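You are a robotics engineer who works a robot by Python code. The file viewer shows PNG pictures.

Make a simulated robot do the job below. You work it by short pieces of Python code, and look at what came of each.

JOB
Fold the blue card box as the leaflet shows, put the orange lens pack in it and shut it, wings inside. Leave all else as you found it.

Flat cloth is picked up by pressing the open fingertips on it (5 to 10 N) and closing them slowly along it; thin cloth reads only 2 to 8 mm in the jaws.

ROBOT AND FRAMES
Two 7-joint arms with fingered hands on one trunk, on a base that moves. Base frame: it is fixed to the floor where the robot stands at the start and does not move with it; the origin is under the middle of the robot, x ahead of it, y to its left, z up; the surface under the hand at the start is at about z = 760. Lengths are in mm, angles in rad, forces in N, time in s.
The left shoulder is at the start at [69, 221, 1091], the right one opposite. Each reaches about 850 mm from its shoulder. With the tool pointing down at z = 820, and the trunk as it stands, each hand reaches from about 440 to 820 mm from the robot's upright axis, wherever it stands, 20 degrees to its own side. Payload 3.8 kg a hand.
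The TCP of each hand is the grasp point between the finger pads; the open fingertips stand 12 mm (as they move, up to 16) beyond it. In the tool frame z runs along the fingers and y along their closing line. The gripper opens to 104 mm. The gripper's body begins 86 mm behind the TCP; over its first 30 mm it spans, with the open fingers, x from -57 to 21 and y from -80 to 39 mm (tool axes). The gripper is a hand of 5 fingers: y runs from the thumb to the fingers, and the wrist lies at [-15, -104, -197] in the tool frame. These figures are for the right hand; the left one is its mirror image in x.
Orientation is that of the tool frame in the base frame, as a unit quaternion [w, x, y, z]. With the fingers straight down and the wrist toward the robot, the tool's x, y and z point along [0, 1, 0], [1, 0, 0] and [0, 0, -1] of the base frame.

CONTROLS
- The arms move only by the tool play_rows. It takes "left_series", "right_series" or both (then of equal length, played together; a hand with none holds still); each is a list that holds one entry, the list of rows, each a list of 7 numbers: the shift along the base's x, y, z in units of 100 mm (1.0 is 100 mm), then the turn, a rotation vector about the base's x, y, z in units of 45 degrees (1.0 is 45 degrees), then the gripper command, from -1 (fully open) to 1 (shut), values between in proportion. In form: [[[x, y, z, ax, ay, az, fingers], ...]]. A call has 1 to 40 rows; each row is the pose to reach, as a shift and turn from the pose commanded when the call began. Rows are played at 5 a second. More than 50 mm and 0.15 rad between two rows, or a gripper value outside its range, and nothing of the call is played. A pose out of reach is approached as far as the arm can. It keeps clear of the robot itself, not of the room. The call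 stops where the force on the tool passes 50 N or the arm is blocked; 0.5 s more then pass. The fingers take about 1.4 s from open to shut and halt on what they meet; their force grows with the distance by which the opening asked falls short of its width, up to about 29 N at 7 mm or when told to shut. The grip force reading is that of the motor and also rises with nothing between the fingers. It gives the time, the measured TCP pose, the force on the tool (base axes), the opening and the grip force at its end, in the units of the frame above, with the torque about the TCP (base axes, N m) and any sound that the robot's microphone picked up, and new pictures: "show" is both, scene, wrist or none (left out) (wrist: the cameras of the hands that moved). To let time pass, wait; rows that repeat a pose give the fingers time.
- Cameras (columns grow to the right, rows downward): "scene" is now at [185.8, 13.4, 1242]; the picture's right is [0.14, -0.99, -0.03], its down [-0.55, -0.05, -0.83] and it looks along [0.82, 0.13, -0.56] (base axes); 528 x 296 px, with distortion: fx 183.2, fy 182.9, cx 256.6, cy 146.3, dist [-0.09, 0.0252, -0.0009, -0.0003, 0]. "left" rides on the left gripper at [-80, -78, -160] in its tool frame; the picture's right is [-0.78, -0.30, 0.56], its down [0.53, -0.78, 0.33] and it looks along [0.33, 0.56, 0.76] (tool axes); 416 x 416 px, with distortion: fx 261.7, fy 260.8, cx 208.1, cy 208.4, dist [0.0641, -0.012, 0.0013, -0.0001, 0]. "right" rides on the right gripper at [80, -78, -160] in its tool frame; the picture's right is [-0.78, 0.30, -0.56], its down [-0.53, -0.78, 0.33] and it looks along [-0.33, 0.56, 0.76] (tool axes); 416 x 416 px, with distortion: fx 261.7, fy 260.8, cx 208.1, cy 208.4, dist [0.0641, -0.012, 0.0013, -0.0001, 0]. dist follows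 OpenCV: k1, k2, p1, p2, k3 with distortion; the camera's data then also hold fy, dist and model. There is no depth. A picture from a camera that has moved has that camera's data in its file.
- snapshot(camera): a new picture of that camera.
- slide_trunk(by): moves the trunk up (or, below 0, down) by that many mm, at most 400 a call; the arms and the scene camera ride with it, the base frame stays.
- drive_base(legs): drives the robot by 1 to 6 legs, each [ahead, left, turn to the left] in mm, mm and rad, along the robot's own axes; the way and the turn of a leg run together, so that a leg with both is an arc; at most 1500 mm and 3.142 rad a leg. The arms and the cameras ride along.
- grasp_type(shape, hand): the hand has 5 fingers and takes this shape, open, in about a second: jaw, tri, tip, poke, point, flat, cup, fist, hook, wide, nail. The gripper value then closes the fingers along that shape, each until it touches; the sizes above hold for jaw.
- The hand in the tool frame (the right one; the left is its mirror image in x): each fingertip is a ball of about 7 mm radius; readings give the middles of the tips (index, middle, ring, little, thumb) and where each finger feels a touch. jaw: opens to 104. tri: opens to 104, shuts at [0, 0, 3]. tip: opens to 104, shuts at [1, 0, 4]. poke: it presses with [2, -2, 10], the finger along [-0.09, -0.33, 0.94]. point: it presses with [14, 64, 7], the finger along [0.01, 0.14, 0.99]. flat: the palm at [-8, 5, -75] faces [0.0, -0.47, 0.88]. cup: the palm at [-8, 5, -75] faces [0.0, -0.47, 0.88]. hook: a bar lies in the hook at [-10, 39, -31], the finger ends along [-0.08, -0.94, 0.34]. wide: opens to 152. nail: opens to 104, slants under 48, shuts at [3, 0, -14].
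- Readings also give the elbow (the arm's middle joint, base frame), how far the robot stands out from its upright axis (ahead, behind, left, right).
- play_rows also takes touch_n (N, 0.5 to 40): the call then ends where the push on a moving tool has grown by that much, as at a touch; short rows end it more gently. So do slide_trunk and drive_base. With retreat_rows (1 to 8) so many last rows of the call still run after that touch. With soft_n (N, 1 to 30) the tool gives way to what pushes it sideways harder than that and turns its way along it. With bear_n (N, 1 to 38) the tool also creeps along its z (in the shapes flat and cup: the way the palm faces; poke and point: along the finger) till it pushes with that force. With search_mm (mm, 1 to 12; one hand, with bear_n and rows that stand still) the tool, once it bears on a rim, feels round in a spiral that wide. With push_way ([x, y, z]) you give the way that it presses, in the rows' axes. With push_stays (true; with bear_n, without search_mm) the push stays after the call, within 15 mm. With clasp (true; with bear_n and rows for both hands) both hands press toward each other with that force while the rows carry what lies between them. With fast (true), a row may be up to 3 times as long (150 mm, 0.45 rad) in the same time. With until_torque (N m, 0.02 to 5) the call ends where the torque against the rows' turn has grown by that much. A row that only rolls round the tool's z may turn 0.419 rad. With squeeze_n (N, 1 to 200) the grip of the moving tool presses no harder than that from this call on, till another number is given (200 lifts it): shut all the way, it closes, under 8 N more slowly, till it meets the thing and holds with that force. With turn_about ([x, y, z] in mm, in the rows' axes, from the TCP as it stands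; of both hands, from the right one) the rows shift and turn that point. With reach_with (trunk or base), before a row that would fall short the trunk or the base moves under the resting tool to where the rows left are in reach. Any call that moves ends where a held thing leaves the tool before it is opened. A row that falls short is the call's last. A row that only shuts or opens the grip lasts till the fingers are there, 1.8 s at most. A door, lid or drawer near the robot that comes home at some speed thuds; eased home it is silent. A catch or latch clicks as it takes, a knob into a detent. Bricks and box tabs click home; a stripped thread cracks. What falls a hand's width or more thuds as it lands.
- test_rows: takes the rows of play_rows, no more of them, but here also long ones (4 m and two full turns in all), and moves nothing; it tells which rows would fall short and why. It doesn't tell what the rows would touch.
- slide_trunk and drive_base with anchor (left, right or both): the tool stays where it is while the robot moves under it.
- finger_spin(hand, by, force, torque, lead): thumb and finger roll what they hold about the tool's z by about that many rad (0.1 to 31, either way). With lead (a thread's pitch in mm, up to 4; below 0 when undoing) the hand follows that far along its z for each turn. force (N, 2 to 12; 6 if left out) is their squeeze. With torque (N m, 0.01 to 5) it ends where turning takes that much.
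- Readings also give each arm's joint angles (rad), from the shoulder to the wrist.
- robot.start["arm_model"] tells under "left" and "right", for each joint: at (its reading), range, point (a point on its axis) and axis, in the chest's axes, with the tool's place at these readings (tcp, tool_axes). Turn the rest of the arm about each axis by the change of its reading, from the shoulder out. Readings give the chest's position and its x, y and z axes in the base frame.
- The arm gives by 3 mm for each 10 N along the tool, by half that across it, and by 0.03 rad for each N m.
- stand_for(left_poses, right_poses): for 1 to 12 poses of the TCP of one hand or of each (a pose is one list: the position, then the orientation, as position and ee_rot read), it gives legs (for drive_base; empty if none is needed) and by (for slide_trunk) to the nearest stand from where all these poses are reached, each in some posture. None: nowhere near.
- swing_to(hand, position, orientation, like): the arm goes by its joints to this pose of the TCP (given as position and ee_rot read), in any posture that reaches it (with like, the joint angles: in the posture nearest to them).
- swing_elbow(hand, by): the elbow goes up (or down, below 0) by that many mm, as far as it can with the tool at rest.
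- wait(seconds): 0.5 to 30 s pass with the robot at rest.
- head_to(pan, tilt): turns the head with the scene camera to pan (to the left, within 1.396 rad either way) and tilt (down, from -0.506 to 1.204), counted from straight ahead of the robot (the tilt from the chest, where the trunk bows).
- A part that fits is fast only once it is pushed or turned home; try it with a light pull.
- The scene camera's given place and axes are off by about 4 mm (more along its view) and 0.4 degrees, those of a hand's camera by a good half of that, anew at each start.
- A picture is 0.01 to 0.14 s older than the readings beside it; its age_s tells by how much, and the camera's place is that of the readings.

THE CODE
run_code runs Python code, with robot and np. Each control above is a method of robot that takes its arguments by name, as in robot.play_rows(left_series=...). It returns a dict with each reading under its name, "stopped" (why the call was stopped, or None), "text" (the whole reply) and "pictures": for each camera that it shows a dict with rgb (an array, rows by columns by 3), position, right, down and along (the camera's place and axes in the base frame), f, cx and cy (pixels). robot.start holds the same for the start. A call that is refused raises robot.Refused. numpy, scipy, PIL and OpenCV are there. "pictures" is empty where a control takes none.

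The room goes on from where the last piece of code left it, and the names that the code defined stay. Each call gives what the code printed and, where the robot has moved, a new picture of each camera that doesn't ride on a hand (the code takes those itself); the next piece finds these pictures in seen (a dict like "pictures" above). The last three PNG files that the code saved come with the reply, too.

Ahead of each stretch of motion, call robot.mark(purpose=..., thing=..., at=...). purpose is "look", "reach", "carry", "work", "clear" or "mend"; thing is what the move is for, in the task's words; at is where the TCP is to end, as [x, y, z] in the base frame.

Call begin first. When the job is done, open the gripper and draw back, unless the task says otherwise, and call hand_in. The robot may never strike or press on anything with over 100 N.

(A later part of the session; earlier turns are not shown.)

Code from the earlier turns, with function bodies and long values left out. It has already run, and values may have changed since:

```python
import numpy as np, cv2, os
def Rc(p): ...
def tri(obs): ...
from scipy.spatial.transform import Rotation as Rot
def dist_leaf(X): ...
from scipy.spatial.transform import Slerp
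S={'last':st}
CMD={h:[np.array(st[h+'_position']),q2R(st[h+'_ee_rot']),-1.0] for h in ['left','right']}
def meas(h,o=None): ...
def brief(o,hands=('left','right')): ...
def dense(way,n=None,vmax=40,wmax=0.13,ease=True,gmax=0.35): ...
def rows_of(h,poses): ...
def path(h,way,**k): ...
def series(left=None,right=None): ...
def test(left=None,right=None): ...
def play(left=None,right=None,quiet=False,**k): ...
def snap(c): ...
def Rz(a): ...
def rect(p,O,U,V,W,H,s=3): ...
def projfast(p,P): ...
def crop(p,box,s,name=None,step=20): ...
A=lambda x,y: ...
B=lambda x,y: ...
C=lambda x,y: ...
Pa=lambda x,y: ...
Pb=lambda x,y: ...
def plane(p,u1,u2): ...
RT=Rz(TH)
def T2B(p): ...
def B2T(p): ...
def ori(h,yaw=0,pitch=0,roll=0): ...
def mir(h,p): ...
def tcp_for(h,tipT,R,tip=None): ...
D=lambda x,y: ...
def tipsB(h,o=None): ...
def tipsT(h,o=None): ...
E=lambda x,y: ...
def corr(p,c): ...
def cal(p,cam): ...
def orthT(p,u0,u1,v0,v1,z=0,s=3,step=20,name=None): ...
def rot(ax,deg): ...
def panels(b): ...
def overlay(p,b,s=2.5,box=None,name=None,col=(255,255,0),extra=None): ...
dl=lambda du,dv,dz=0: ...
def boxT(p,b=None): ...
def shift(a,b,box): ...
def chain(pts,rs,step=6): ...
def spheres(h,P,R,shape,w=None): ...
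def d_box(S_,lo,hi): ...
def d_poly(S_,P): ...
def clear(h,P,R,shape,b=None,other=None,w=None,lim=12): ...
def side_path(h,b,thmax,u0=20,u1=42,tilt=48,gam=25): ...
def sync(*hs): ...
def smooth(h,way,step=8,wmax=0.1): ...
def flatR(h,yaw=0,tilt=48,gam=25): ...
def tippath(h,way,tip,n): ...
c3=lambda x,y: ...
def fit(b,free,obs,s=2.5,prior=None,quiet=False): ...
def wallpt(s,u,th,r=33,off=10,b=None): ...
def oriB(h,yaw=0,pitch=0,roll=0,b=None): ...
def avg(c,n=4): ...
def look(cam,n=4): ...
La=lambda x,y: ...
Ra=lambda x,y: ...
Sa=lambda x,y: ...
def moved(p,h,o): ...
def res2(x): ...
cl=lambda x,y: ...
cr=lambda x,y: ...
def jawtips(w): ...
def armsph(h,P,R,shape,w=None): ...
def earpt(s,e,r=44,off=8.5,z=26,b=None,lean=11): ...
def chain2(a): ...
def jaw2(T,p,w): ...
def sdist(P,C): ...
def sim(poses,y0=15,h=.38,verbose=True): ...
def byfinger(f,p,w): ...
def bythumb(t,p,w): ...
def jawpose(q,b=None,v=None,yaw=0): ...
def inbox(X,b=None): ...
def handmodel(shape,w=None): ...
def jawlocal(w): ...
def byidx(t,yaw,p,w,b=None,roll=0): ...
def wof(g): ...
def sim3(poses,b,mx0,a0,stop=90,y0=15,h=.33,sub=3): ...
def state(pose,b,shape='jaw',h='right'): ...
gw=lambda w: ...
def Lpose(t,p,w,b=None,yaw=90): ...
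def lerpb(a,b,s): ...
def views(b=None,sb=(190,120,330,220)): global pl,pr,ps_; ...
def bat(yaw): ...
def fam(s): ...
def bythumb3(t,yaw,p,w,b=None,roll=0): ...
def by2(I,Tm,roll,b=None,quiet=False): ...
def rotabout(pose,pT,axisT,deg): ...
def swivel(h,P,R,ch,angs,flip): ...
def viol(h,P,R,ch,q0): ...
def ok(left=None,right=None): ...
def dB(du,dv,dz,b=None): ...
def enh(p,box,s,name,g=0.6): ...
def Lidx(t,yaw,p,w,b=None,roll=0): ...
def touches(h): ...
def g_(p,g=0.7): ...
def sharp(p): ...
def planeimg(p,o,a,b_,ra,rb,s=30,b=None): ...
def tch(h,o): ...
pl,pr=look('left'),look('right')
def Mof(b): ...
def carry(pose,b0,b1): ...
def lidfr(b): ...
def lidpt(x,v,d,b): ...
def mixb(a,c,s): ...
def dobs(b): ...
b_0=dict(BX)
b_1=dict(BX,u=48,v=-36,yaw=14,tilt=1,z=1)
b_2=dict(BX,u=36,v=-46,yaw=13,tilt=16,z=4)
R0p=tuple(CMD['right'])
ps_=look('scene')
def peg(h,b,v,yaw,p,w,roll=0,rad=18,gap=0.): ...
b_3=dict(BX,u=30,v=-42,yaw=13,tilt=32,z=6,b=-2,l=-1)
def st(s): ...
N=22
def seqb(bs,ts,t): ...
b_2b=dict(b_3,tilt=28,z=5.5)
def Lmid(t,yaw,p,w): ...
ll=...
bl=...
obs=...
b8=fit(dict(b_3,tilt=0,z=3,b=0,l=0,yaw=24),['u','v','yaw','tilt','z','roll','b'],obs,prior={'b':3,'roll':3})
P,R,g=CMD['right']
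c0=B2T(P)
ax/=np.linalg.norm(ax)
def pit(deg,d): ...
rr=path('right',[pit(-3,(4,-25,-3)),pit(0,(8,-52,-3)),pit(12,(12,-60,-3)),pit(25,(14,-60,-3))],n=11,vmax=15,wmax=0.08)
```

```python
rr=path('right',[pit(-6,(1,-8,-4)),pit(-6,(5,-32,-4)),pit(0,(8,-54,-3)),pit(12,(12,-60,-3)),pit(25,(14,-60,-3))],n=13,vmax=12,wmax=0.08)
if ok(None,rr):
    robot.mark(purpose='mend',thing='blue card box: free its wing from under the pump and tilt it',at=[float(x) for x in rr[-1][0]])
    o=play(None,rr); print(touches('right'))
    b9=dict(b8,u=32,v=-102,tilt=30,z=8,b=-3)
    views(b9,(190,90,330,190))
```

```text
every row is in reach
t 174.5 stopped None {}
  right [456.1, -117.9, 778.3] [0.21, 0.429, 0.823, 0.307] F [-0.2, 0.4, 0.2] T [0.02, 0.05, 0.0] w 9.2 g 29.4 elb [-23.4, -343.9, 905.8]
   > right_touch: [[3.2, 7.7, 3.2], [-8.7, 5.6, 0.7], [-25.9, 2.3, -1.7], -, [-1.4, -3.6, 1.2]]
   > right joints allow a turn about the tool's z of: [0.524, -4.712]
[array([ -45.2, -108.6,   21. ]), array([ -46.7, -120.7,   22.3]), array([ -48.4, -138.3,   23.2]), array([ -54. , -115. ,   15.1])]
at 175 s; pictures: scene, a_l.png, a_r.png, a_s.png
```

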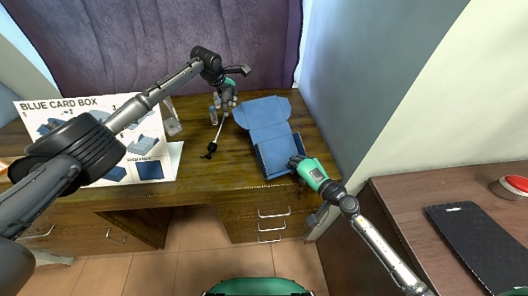

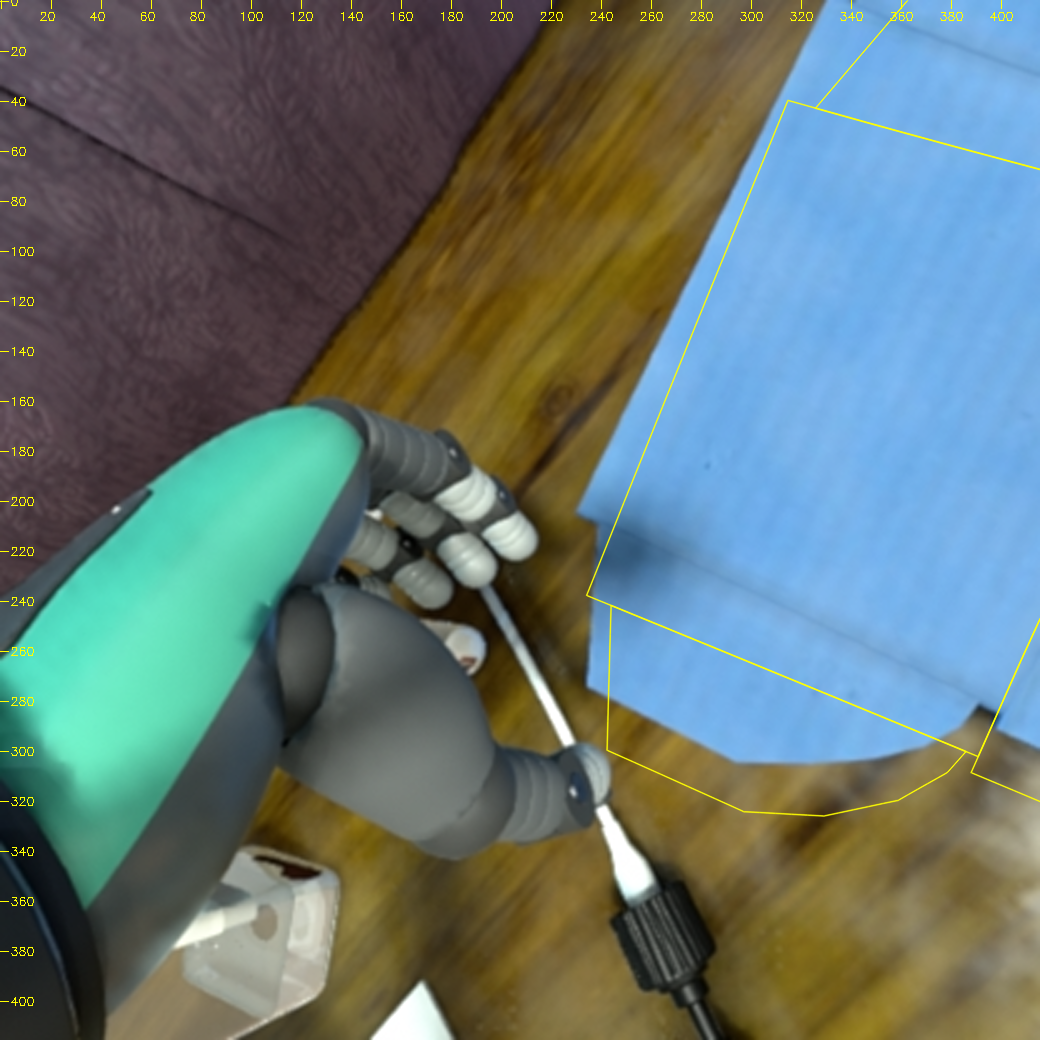

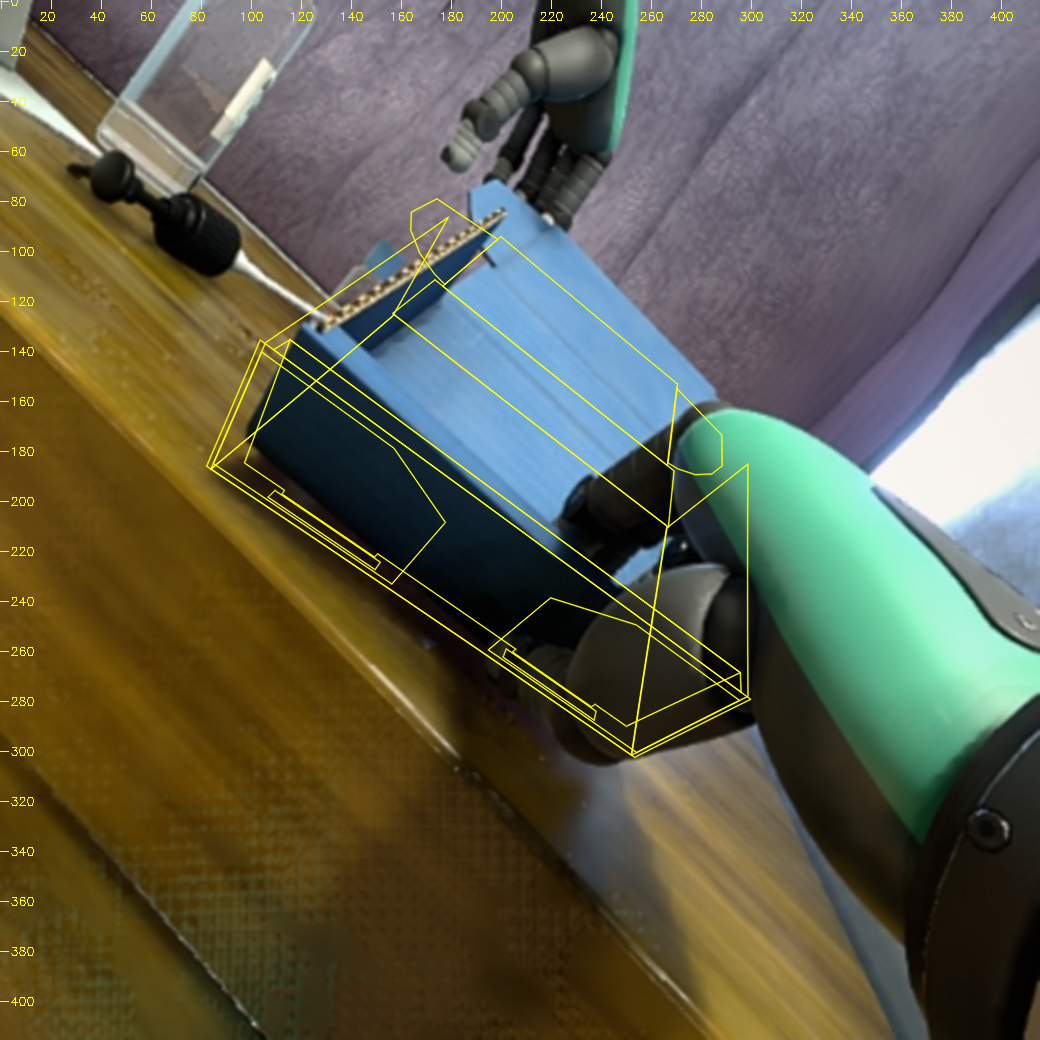

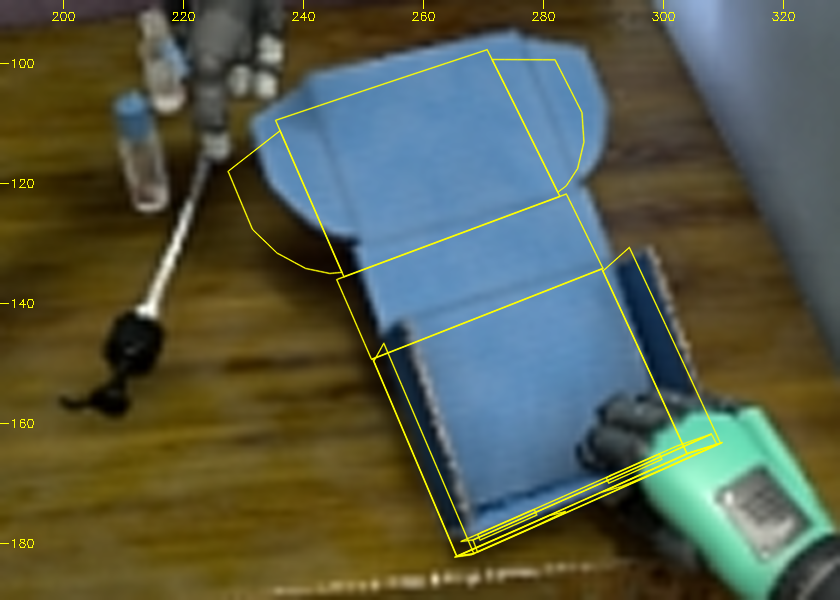

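```python
obs=[(pl,'l',2,(577,512)),(pl,'wL',2,(587,685)),(pl,'wL',3,(735,761)),(pl,'b',2,(997,727)),(pl,'l',(2,3),(815,20)),(pr,'f',1,(246,430)),(pr,'f',2,(302,325)),(pr,'sL',2,(506,211)),(pr,'wL',2,(495,180)),
(ps_,'l',3,((190+515/6)*2.5,(90+32/6)*2.5)),(ps_,'sR',2,((190+650/6)*2.5,(90+250/6)*2.5))]
b9=fit(b9,['u','v','yaw','tilt','z','roll','b','l'],obs,prior={'b':3,'l':2,'roll':5})
overlay(pl,b9,name='/tmp/a_l.png'); overlay(pr,b9,name='/tmp/a_r.png')
print(lidpt(108.5,40,0,b9),tipsT('left')[0])
P,R,g=CMD['right']; print(B2T(P),RT.inv().apply(R.apply(np.eye(3))).round(2))
```

```text
{'u': 39.3, 'v': -99.7, 'yaw': 15.3, 'sL': 90, 'sR': 90, 'eL': 90, 'eR': 90, 'f': 90, 't': 90, 'i': 90, 'b': -3.1, 'l': -3.4, 'wL': 0, 'wR': 0, 'tilt': 35.1, 'z': 10.0, 'roll': 2.2} res [-0.1, -1.0, -0.0, 0.3, 0.8, 0.6, -2.1, 0.2, -0.3, -1.3, 1.4, 0.9, -0.1, 0.1, -2.2, 0.3, 0.8, 0.7, 0.0, 0.4, -1.0]
[259.07893206   2.46533004 162.85637902] [276.9  58.4 135.6]
[  40.64124888 -119.87481353   23.40808769] [[-0.45  0.89 -0.08]
 [ 0.62  0.38  0.69]
 [ 0.65  0.26 -0.72]]
at 175 s; pictures: a_l.png, a_r.png
```

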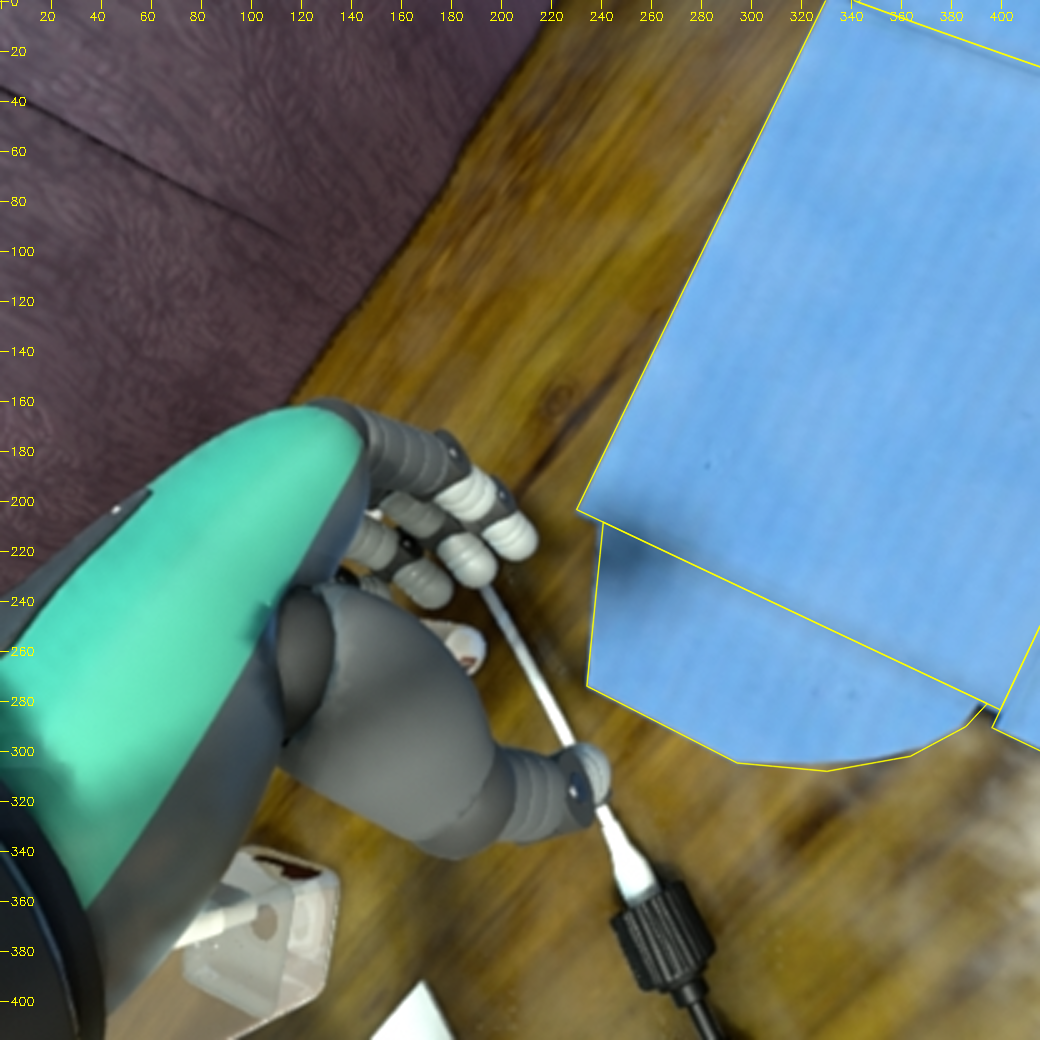

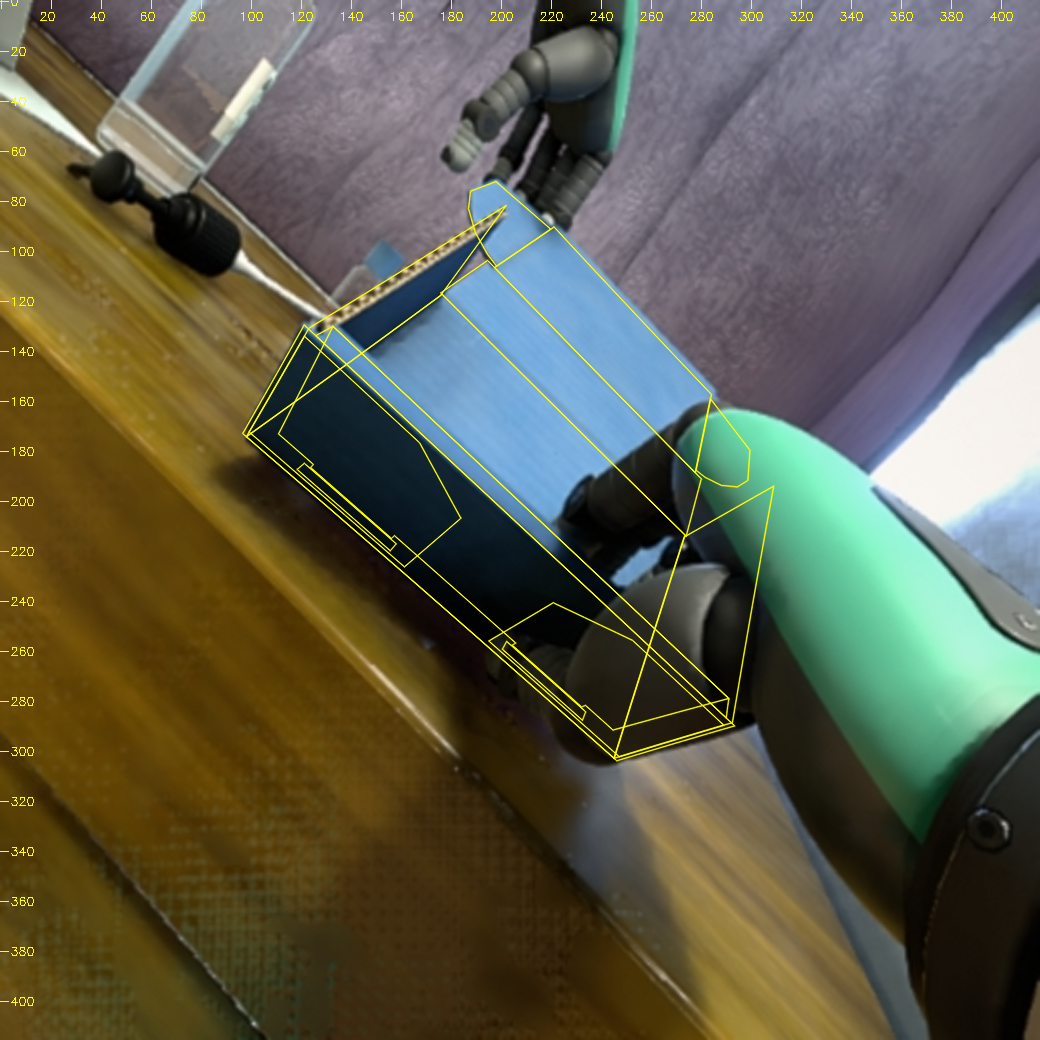

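```python
Rs0=tuple(CMD['right']); c0=B2T(Rs0[0]); axr=RT.inv().apply(Rs0[1].apply([1,0,0])); axr[2]=0; axr/=np.linalg.norm(axr)
SH=np.array([-5,70,0.]); DY=2.0
def Rp(k,s):   # k: lateral shift 0..1, s: pitch-down 0..1
    ps=rotabout(Rs0,c0,axr,54*s); ps=rotabout(ps,c0,(0,0,1),DY*k); return (ps[0]+dl(*(SH*k))+dl(0,0,-5.4*s),ps[1],1.)
def sm(x): x=np.clip(x,0,1); return x*x*(3-2*x)
NN=30; ll=[];rr=[];bl=[]
tot=np.interp(np.arange(1,NN+1),[0,4,6,12,20,22,23,29,30],[28.6,28.6,33,62,128,135,133,84,78])
for k in range(NN):
    kk=sm((k+1)/6); s=sm((k+1-4)/9)
    b=dict(b9); b.update(u=b9['u']+SH[0]*kk-1.5*s,v=b9['v']+SH[1]*kk,yaw=15.3+DY*kk+s,z=10*(1-s),roll=2.2*(1-s),tilt=max(0,35.1-42*s))
    phi=tot[k]-b['tilt']; b['b']=phi*.62; b['l']=phi*.38
    ps,be=peg('left',b,36,34,-8+14*np.clip((tot[k]-29)/106,0,1),60,rad=20-3*np.clip((tot[k]-29)/60,0,1))
    if k<5:
        bb=dict(b); bb.update(u=b9['u']+SH[0],v=b9['v']+SH[1],yaw=15.3+DY); p1,_=peg('left',bb,36,34,-8,60,rad=20); p1=(p1[0]+dB(6,0,2,bb),p1[1],p1[2])
        ps=dense([tuple(CMD['left']),p1],n=3)[min(k,2)]
    ll.append(ps); rr.append(Rp(kk,s)); bl.append(b)
P,R,g=ll[-1]; ll+=[(P+dB(10,0,10,b),R,g),(P+dB(14,0,26,b),R,g),(P+dB(12,0,36,b),R,g)]; rr+=[rr[-1]]*3
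for k in list(range(0,NN,2))+[21]:
    b=bl[k]; print(k,round(b['tilt']),round(b['b']),round(b['l']),dobs(b),B2T(ll[k][0]).round(),clear('left',ll[k][0],ll[k][1],'jaw',b,armsph('right',rr[k][0],rr[k][1],'jaw',9),60),'|R',round(min(d_poly(v_,panels(b)['l']) for v_ in spheres('right',rr[k][0],rr[k][1],'jaw',9).values())))
print(max(np.linalg.norm(a[0]-c[0]) for a,c in zip(ll,ll[1:])), max((a[1]*c[1].inv()).magnitude() for a,c in zip(rr,rr[1:])))
good=ok(ll,rr)
```

```text
0 35 -4 -2 129.2 [239.  81. 147.]  |R 137
2 35 -4 -2 111.3 [229.  96. 154.]  |R 138
4 34 -2 -1 94.6 [228.  95. 155.]  |R 137
6 24 8 5 74.5 [224.  94. 145.] i-l:0.1 |R 134
8 11 23 14 48.5 [219.  93. 127.] i-l:0.3 |R 127
10 0 35 22 30.9 [206.  91. 114.] i-l:0.3 |R 119
12 0 44 27 38.9 [180.  84. 129.] i-l:0.2 |R 109
14 0 54 33 49.5 [147.  73. 142.] i-l:0.3 |R 102
16 0 64 39 58.8 [113.  62. 145.] i-l:0.2 |R 91
18 0 74 46 64.8 [ 80.  51. 139.] i-l:0.2 |R 63
20 0 82 50 66.9 [ 58.  44. 130.] i-l:0.2 cam-other_wrist:18.4 |R 38
22 0 82 51 67.1 [ 56.  43. 129.] i-l:0.2 cam-other_wrist:17.7 |R 35
24 0 72 44 64.2 [ 86.  53. 141.] i-l:0.2 |R 69
26 0 62 38 57.2 [119.  64. 145.] i-l:0.2 |R 94
28 0 52 32 47.9 [152.  74. 140.] i-l:0.4 |R 103
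21 0 84 51 67.4 [ 52.  42. 126.] i-l:0.2 cam-other_wrist:17.1 |R 30
19.40341693516187 0.1564332144380103
every row is in reach
at 175 s; pictures: scene
```

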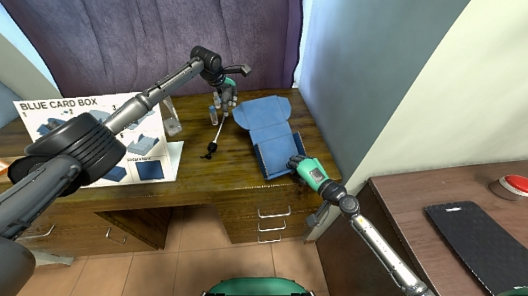

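```python
import time
for k in range(len(ll)):
    a,c=ll[k],rr[k]
    print(k,B2T(a[0]).round(0),round(wof(a[2])),'|',B2T(c[0]).round(1),round((c[1]*(rr[k-1][1] if k else CMD['right'][1]).inv()).magnitude(),3),{q:round(bl[k][q],1) for q in('u','v','yaw','tilt','z','b','l')} if k<len(bl) else '')
views(b9)
```

```text
0 [239.  81. 147.] 60 | [  40.3 -114.7   23.4] 0.003 {'u': np.float64(38.9), 'v': np.float64(-94.5), 'yaw': np.float64(15.4), 'tilt': np.float64(35.1), 'z': np.float64(10.0), 'b': np.float64(-4.0), 'l': np.float64(-2.5)}
1 [234.  88. 150.] 60 | [  39.3 -101.7   23.4] 0.006 {'u': np.float64(38.0), 'v': np.float64(-81.6), 'yaw': np.float64(15.8), 'tilt': np.float64(35.1), 'z': np.float64(10.0), 'b': np.float64(-4.0), 'l': np.float64(-2.5)}
2 [229.  96. 154.] 60 | [ 38.1 -84.9  23.4] 0.008 {'u': np.float64(36.8), 'v': np.float64(-64.7), 'yaw': np.float64(16.3), 'tilt': np.float64(35.1), 'z': np.float64(10.0), 'b': np.float64(-4.0), 'l': np.float64(-2.5)}
3 [229.  96. 154.] 60 | [ 36.9 -68.   23.4] 0.008 {'u': np.float64(35.6), 'v': np.float64(-47.8), 'yaw': np.float64(16.8), 'tilt': np.float64(35.1), 'z': np.float64(10.0), 'b': np.float64(-4.0), 'l': np.float64(-2.5)}
4 [228.  95. 155.] 60 | [ 36.  -55.1  23.2] 0.033 {'u': np.float64(34.6), 'v': np.float64(-34.9), 'yaw': np.float64(17.2), 'tilt': np.float64(33.7), 'z': np.float64(9.7), 'b': np.float64(-1.8), 'l': np.float64(-1.1)}
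5 [224.  94. 149.] 60 | [ 35.6 -49.9  22.7] 0.087 {'u': np.float64(34.1), 'v': np.float64(-29.7), 'yaw': np.float64(17.4), 'tilt': np.float64(29.8), 'z': np.float64(8.7), 'b': np.float64(2.0), 'l': np.float64(1.2)}
6 [224.  94. 145.] 60 | [ 35.6 -49.9  22. ] 0.125 {'u': np.float64(33.9), 'v': np.float64(-29.7), 'yaw': np.float64(17.6), 'tilt': np.float64(24.2), 'z': np.float64(7.4), 'b': np.float64(8.4), 'l': np.float64(5.2)}
7 [223.  94. 137.] 60 | [ 35.6 -49.9  21.2] 0.149 {'u': np.float64(33.7), 'v': np.float64(-29.7), 'yaw': np.float64(17.7), 'tilt': np.float64(17.6), 'z': np.float64(5.8), 'b': np.float64(15.6), 'l': np.float64(9.5)}
8 [219.  93. 127.] 60 | [ 35.6 -49.9  20.3] 0.156 {'u': np.float64(33.4), 'v': np.float64(-29.7), 'yaw': np.float64(17.9), 'tilt': np.float64(10.6), 'z': np.float64(4.2), 'b': np.float64(22.9), 'l': np.float64(14.0)}
9 [214.  92. 118.] 60 | [ 35.6 -49.9  19.4] 0.149 {'u': np.float64(33.2), 'v': np.float64(-29.7), 'yaw': np.float64(18.0), 'tilt': np.float64(4.0), 'z': np.float64(2.6), 'b': np.float64(30.0), 'l': np.float64(18.4)}
10 [206.  91. 114.] 60 | [ 35.6 -49.9  18.7] 0.125 {'u': np.float64(33.0), 'v': np.float64(-29.7), 'yaw': np.float64(18.2), 'tilt': 0, 'z': np.float64(1.3), 'b': np.float64(35.4), 'l': np.float64(21.7)}
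11 [196.  89. 119.] 60 | [ 35.6 -49.9  18.2] 0.087 {'u': np.float64(32.9), 'v': np.float64(-29.7), 'yaw': np.float64(18.3), 'tilt': 0, 'z': np.float64(0.3), 'b': np.float64(38.4), 'l': np.float64(23.6)}
12 [180.  84. 129.] 60 | [ 35.6 -49.9  18. ] 0.032 {'u': np.float64(32.8), 'v': np.float64(-29.7), 'yaw': np.float64(18.3), 'tilt': 0, 'z': np.float64(0.0), 'b': np.float64(43.6), 'l': np.float64(26.7)}
13 [163.  78. 136.] 60 | [ 35.6 -49.9  18. ] 0.0 {'u': np.float64(32.8), 'v': np.float64(-29.7), 'yaw': np.float64(18.3), 'tilt': 0, 'z': np.float64(0.0), 'b': np.float64(48.7), 'l': np.float64(29.8)}
14 [147.  73. 142.] 60 | [ 35.6 -49.9  18. ] 0.0 {'u': np.float64(32.8), 'v': np.float64(-29.7), 'yaw': np.float64(18.3), 'tilt': 0, 'z': np.float64(0.0), 'b': np.float64(53.8), 'l': np.float64(33.0)}
15 [130.  67. 145.] 60 | [ 35.6 -49.9  18. ] 0.0 {'u': np.float64(32.8), 'v': np.float64(-29.7), 'yaw': np.float64(18.3), 'tilt': 0, 'z': np.float64(0.0), 'b': np.float64(58.9), 'l': np.float64(36.1)}
16 [113.  62. 145.] 60 | [ 35.6 -49.9  18. ] 0.0 {'u': np.float64(32.8), 'v': np.float64(-29.7), 'yaw': np.float64(18.3), 'tilt': 0, 'z': np.float64(0.0), 'b': np.float64(64.0), 'l': np.float64(39.2)}
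17 [ 96.  56. 143.] 60 | [ 35.6 -49.9  18. ] 0.0 {'u': np.float64(32.8), 'v': np.float64(-29.7), 'yaw': np.float64(18.3), 'tilt': 0, 'z': np.float64(0.0), 'b': np.float64(69.1), 'l': np.float64(42.4)}
18 [ 80.  51. 139.] 60 | [ 35.6 -49.9  18. ] 0.0 {'u': np.float64(32.8), 'v': np.float64(-29.7), 'yaw': np.float64(18.3), 'tilt': 0, 'z': np.float64(0.0), 'b': np.float64(74.2), 'l': np.float64(45.5)}
19 [ 65.  46. 133.] 60 | [ 35.6 -49.9  18. ] 0.0 {'u': np.float64(32.8), 'v': np.float64(-29.7), 'yaw': np.float64(18.3), 'tilt': 0, 'z': np.float64(0.0), 'b': np.float64(79.4), 'l': np.float64(48.6)}
20 [ 58.  44. 130.] 60 | [ 35.6 -49.9  18. ] 0.0 {'u': np.float64(32.8), 'v': np.float64(-29.7), 'yaw': np.float64(18.3), 'tilt': 0, 'z': np.float64(0.0), 'b': np.float64(81.5), 'l': np.float64(50.0)}
21 [ 52.  42. 126.] 60 | [ 35.6 -49.9  18. ] 0.0 {'u': np.float64(32.8), 'v': np.float64(-29.7), 'yaw': np.float64(18.3), 'tilt': 0, 'z': np.float64(0.0), 'b': np.float64(83.7), 'l': np.float64(51.3)}
22 [ 56.  43. 129.] 60 | [ 35.6 -49.9  18. ] 0.0 {'u': np.float64(32.8), 'v': np.float64(-29.7), 'yaw': np.float64(18.3), 'tilt': 0, 'z': np.float64(0.0), 'b': np.float64(82.5), 'l': np.float64(50.5)}
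23 [ 71.  48. 136.] 60 | [ 35.6 -49.9  18. ] 0.0 {'u': np.float64(32.8), 'v': np.float64(-29.7), 'yaw': np.float64(18.3), 'tilt': 0, 'z': np.float64(0.0), 'b': np.float64(77.4), 'l': np.float64(47.4)}
24 [ 86.  53. 141.] 60 | [ 35.6 -49.9  18. ] 0.0 {'u': np.float64(32.8), 'v': np.float64(-29.7), 'yaw': np.float64(18.3), 'tilt': 0, 'z': np.float64(0.0), 'b': np.float64(72.3), 'l': np.float64(44.3)}
25 [103.  58. 144.] 60 | [ 35.6 -49.9  18. ] 0.0 {'u': np.float64(32.8), 'v': np.float64(-29.7), 'yaw': np.float64(18.3), 'tilt': 0, 'z': np.float64(0.0), 'b': np.float64(67.3), 'l': np.float64(41.2)}
26 [119.  64. 145.] 60 | [ 35.6 -49.9  18. ] 0.0 {'u': np.float64(32.8), 'v': np.float64(-29.7), 'yaw': np.float64(18.3), 'tilt': 0, 'z': np.float64(0.0), 'b': np.float64(62.2), 'l': np.float64(38.1)}
27 [136.  69. 144.] 60 | [ 35.6 -49.9  18. ] 0.0 {'u': np.float64(32.8), 'v': np.float64(-29.7), 'yaw': np.float64(18.3), 'tilt': 0, 'z': np.float64(0.0), 'b': np.float64(57.1), 'l': np.float64(35.0)}
28 [152.  74. 140.] 60 | [ 35.6 -49.9  18. ] 0.0 {'u': np.float64(32.8), 'v': np.float64(-29.7), 'yaw': np.float64(18.3), 'tilt': 0, 'z': np.float64(0.0), 'b': np.float64(52.1), 'l': np.float64(31.9)}
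29 [164.  78. 136.] 60 | [ 35.6 -49.9  18. ] 0.0 {'u': np.float64(32.8), 'v': np.float64(-29.7), 'yaw': np.float64(18.3), 'tilt': 0, 'z': np.float64(0.0), 'b': np.float64(48.4), 'l': np.float64(29.6)}
30 [174.  81. 146.] 60 | [ 35.6 -49.9  18. ] 0.0 
31 [177.  83. 162.] 60 | [ 35.6 -49.9  18. ] 0.0 
32 [176.  82. 172.] 60 | [ 35.6 -49.9  18. ] 0.0
at 175 s; pictures: a_l.png, a_r.png, a_s.png
```

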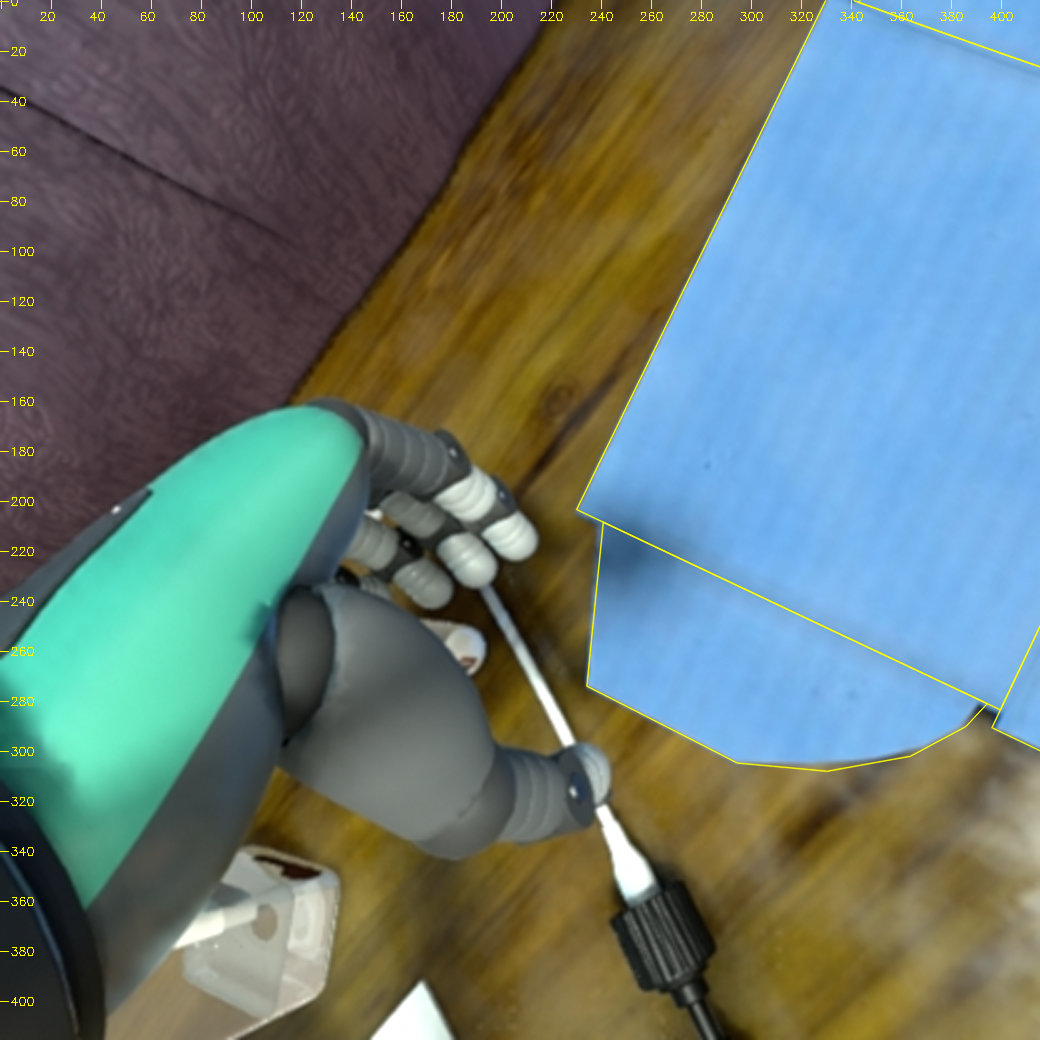

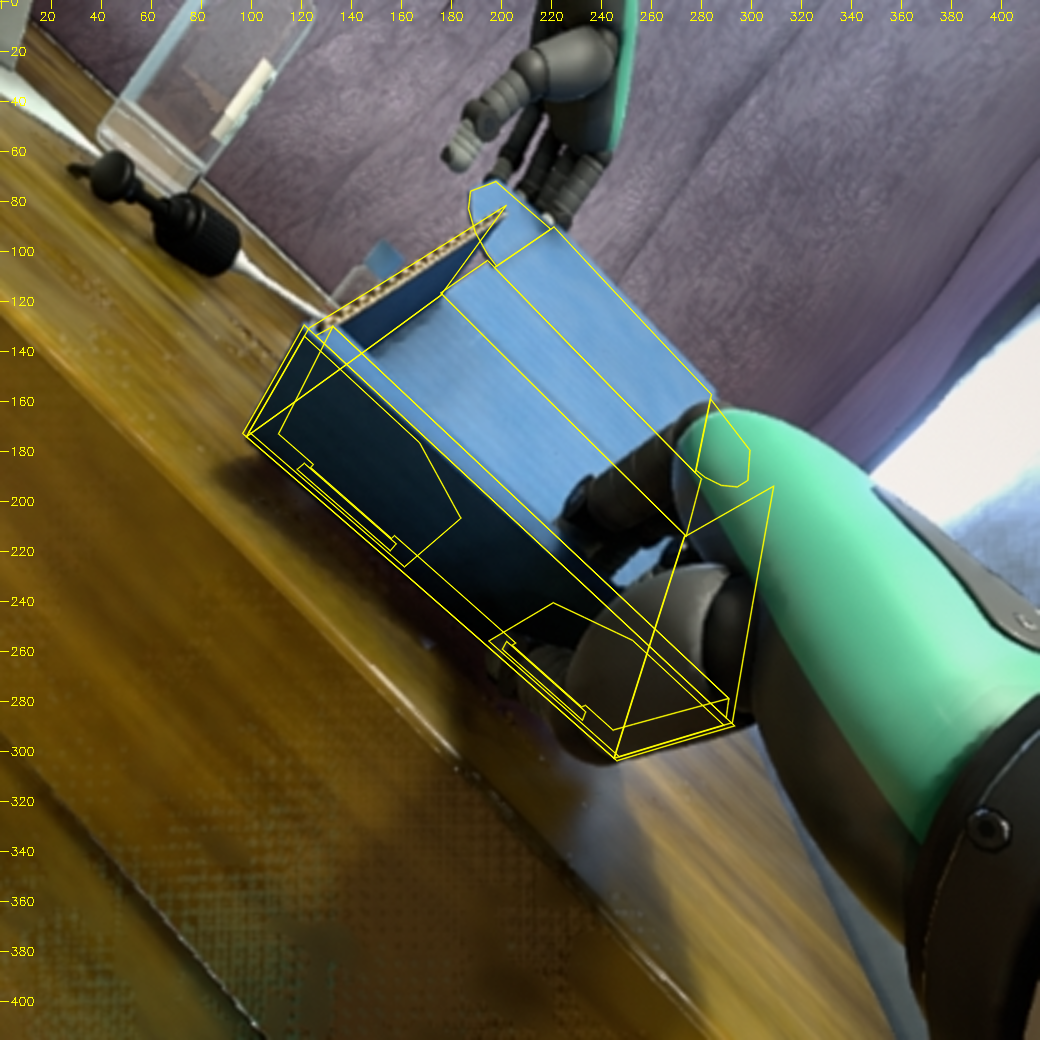

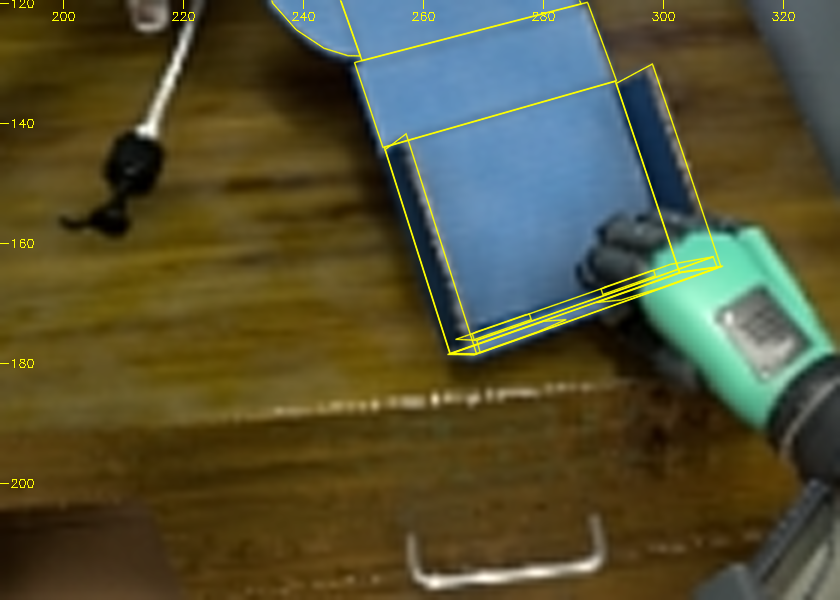

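```python
def resamp(ps,idx):
    sl=Slerp(np.arange(len(ps)),Rot.concatenate([p[1] for p in ps])); Ps=np.array([p[0] for p in ps]); gs=[p[2] for p in ps]; n=np.arange(len(ps))
    return [(np.array([np.interp(t,n,Ps[:,k]) for k in range(3)]),sl(t),float(np.interp(t,n,gs))) for t in idx]
idx=np.r_[0,1,2,3,4,np.linspace(5,11,8),12,13]
l1,r1=resamp(ll,idx),resamp(rr,idx)
if ok(l1,r1):
    robot.mark(purpose='work',thing='blue card box',at=r1[-1][0].round().tolist())
    o=play(l1,r1)
    views(bl[13])
```

```text
every row is in reach
t 178.7 stopped None {}
  left [558.9, 93.4, 897.8] [-0.01, 0.763, 0.646, -0.008] F [1.0, 1.0, -0.2] T [-0.02, 0.04, 0.02] w 58.5 g 0.1 elb [241.4, 365.4, 1066.4]
  right [445.1, -48.7, 775.4] [-0.017, 0.433, 0.896, -0.093] F [-0.3, -0.2, 3.0] T [0.16, -0.08, -0.14] w 7.9 g 28.8 elb [121.8, -253.0, 900.7]
   > left_touch: [[-9.4, 35.0, -9.2], -, -, -, -]
   > right_touch: [[8.9, 7.2, 5.8], [-9.1, 3.0, 4.9], [-26.5, -0.4, -0.8], -, [0.9, -4.8, 2.1]]
   > left joints allow a turn about the tool's z of: [1.745, -1.92]
   > right joints allow a turn about the tool's z of: [0.0, -1.92]
at 179 s; pictures: scene, a_l.png, a_r.png, a_s.png
```

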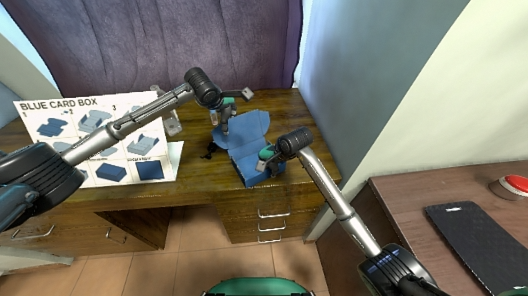

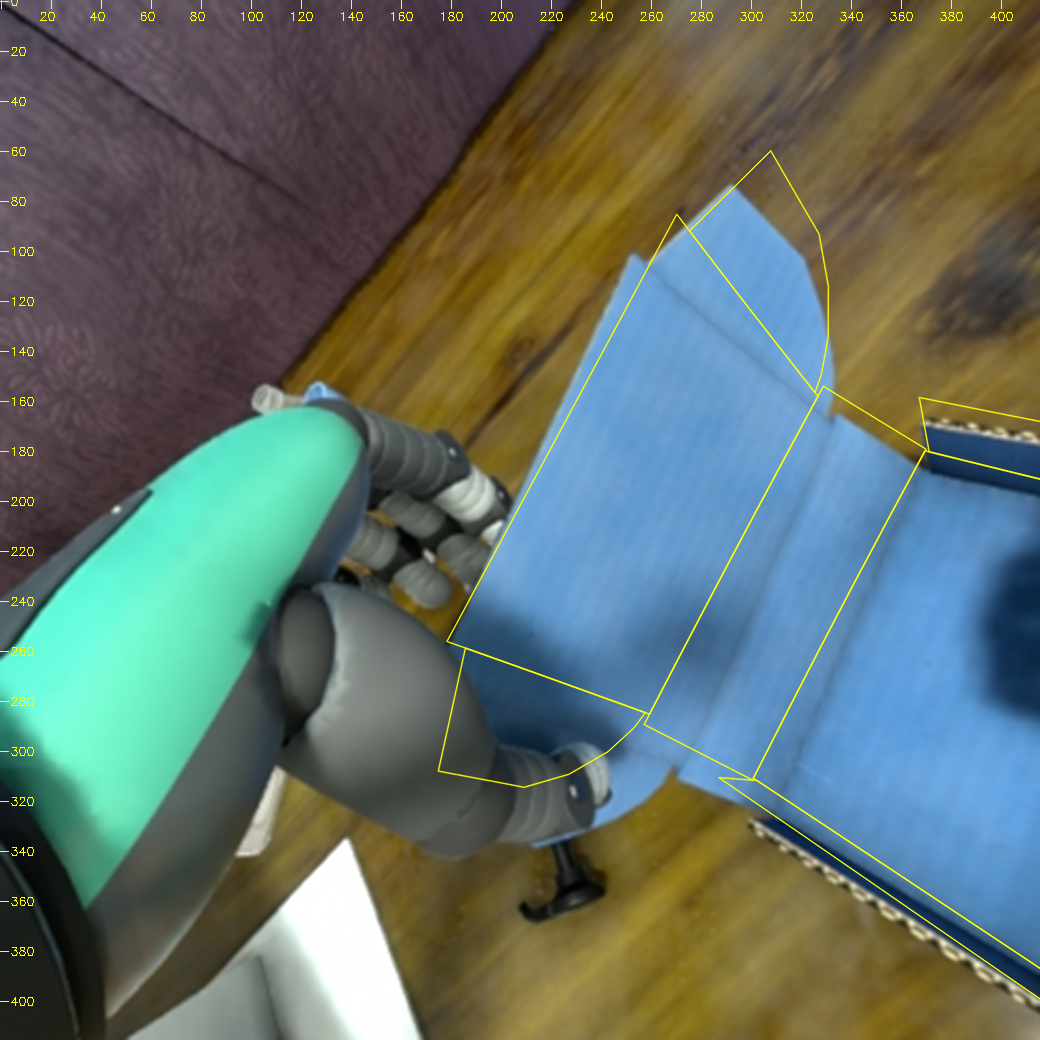

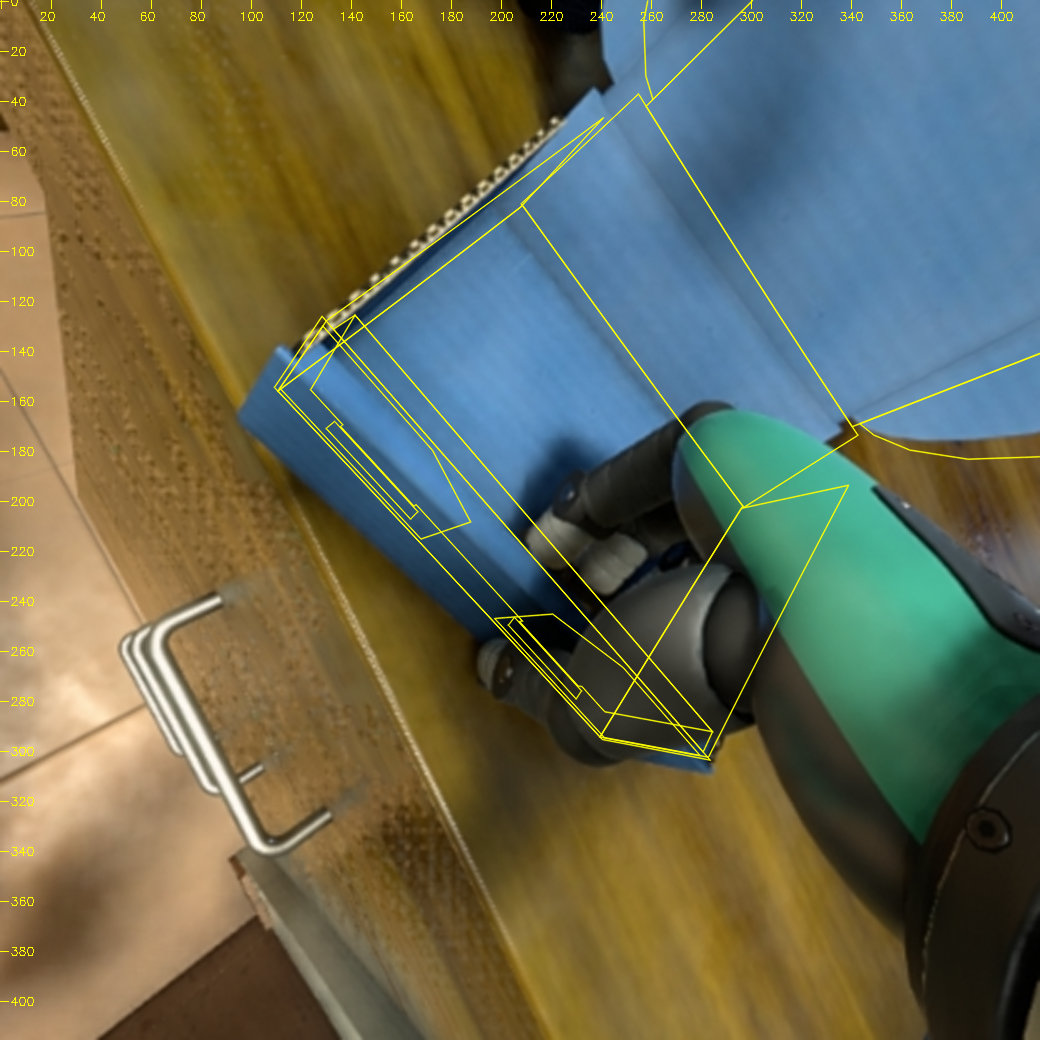

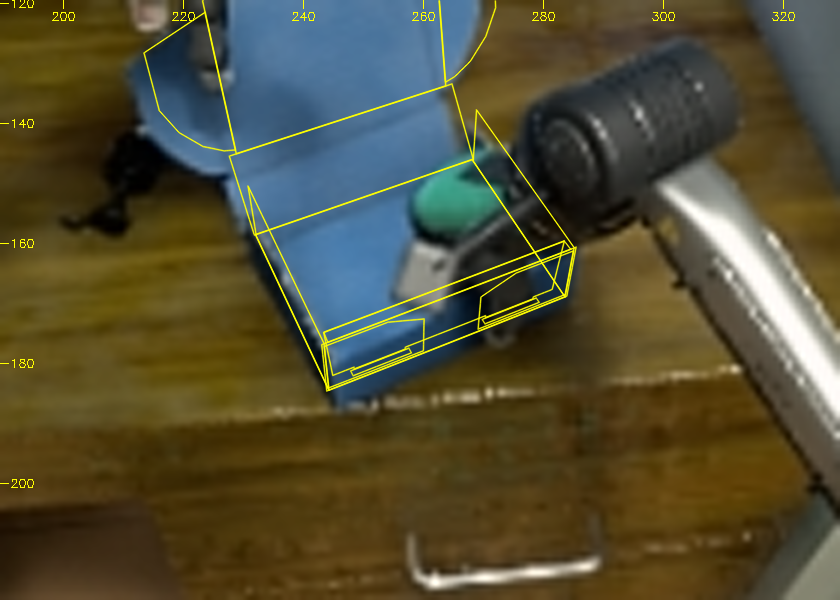

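```python
obs=[(pl,'l',3,(632,254)),(pl,'wR',2,(732,184)),(pl,'wR',3,(806,258)),(pl,'b',3,(836,412)),(pl,'b',2,(678,776)),(pl,'sL',2,(750,822)),
(pr,'f',1,(239,415)),(pr,'f',2,(278,346)),(pr,'b',2,(594,88)),(pr,'f',3,(713,770)),(pr,'sL',2,(562,118))]
b10=fit(dict(bl[13],roll=0),['u','v','yaw','tilt','z','roll','b','l'],obs,prior={'z':2,'roll':2,'tilt':3})
views(b10)
print(tipsT('left'),tipsT('right'))
print(inbox(tipsT('left'),b10),inbox(tipsT('right'),b10))
```

```text
{'u': 24.5, 'v': -33.2, 'yaw': 21.7, 'sL': 90, 'sR': 90, 'eL': 90, 'eR': 90, 'f': 90, 't': 90, 'i': 90, 'b': 59.1, 'l': 9.7, 'wL': 0, 'wR': 0, 'tilt': -1.3, 'z': 1.4, 'roll': -1.1} res [1.0, 0.6, -0.1, 0.6, -0.8, -0.3, 1.1, -1.7, -0.8, 0.4, -1.8, -0.4, -0.2, 1.2, 0.2, -0.0, 0.6, -0.5, -0.3, 0.2, -0.6, 0.1]
[[196.9  60.7 133.2]
 [202.9  78.  132.7]
 [206.4  93.8 135.3]
 [213.1 107.2 148.6]
 [126.4  86.7 136.7]] [[ 39.5 -42.1  11.3]
 [ 46.8 -58.   14. ]
 [ 54.4 -71.9  18.1]
 [ 68.1 -82.8  27.3]
 [ 25.5 -56.6  14.5]]
[[194.9  23.5 133.2]
 [206.9  37.4 132.7]
 [216.   50.7 135.3]
 [227.1  60.7 148.6]
 [139.   73.7 136.7]] [[ 10.6 -13.8  11.3]
 [ 11.5 -31.3  14. ]
 [ 13.5 -47.   18.1]
 [ 22.2 -62.2  27.3]
 [ -7.7 -22.1  14.5]]
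at 179 s; pictures: a_l.png, a_r.png, a_s.png
```

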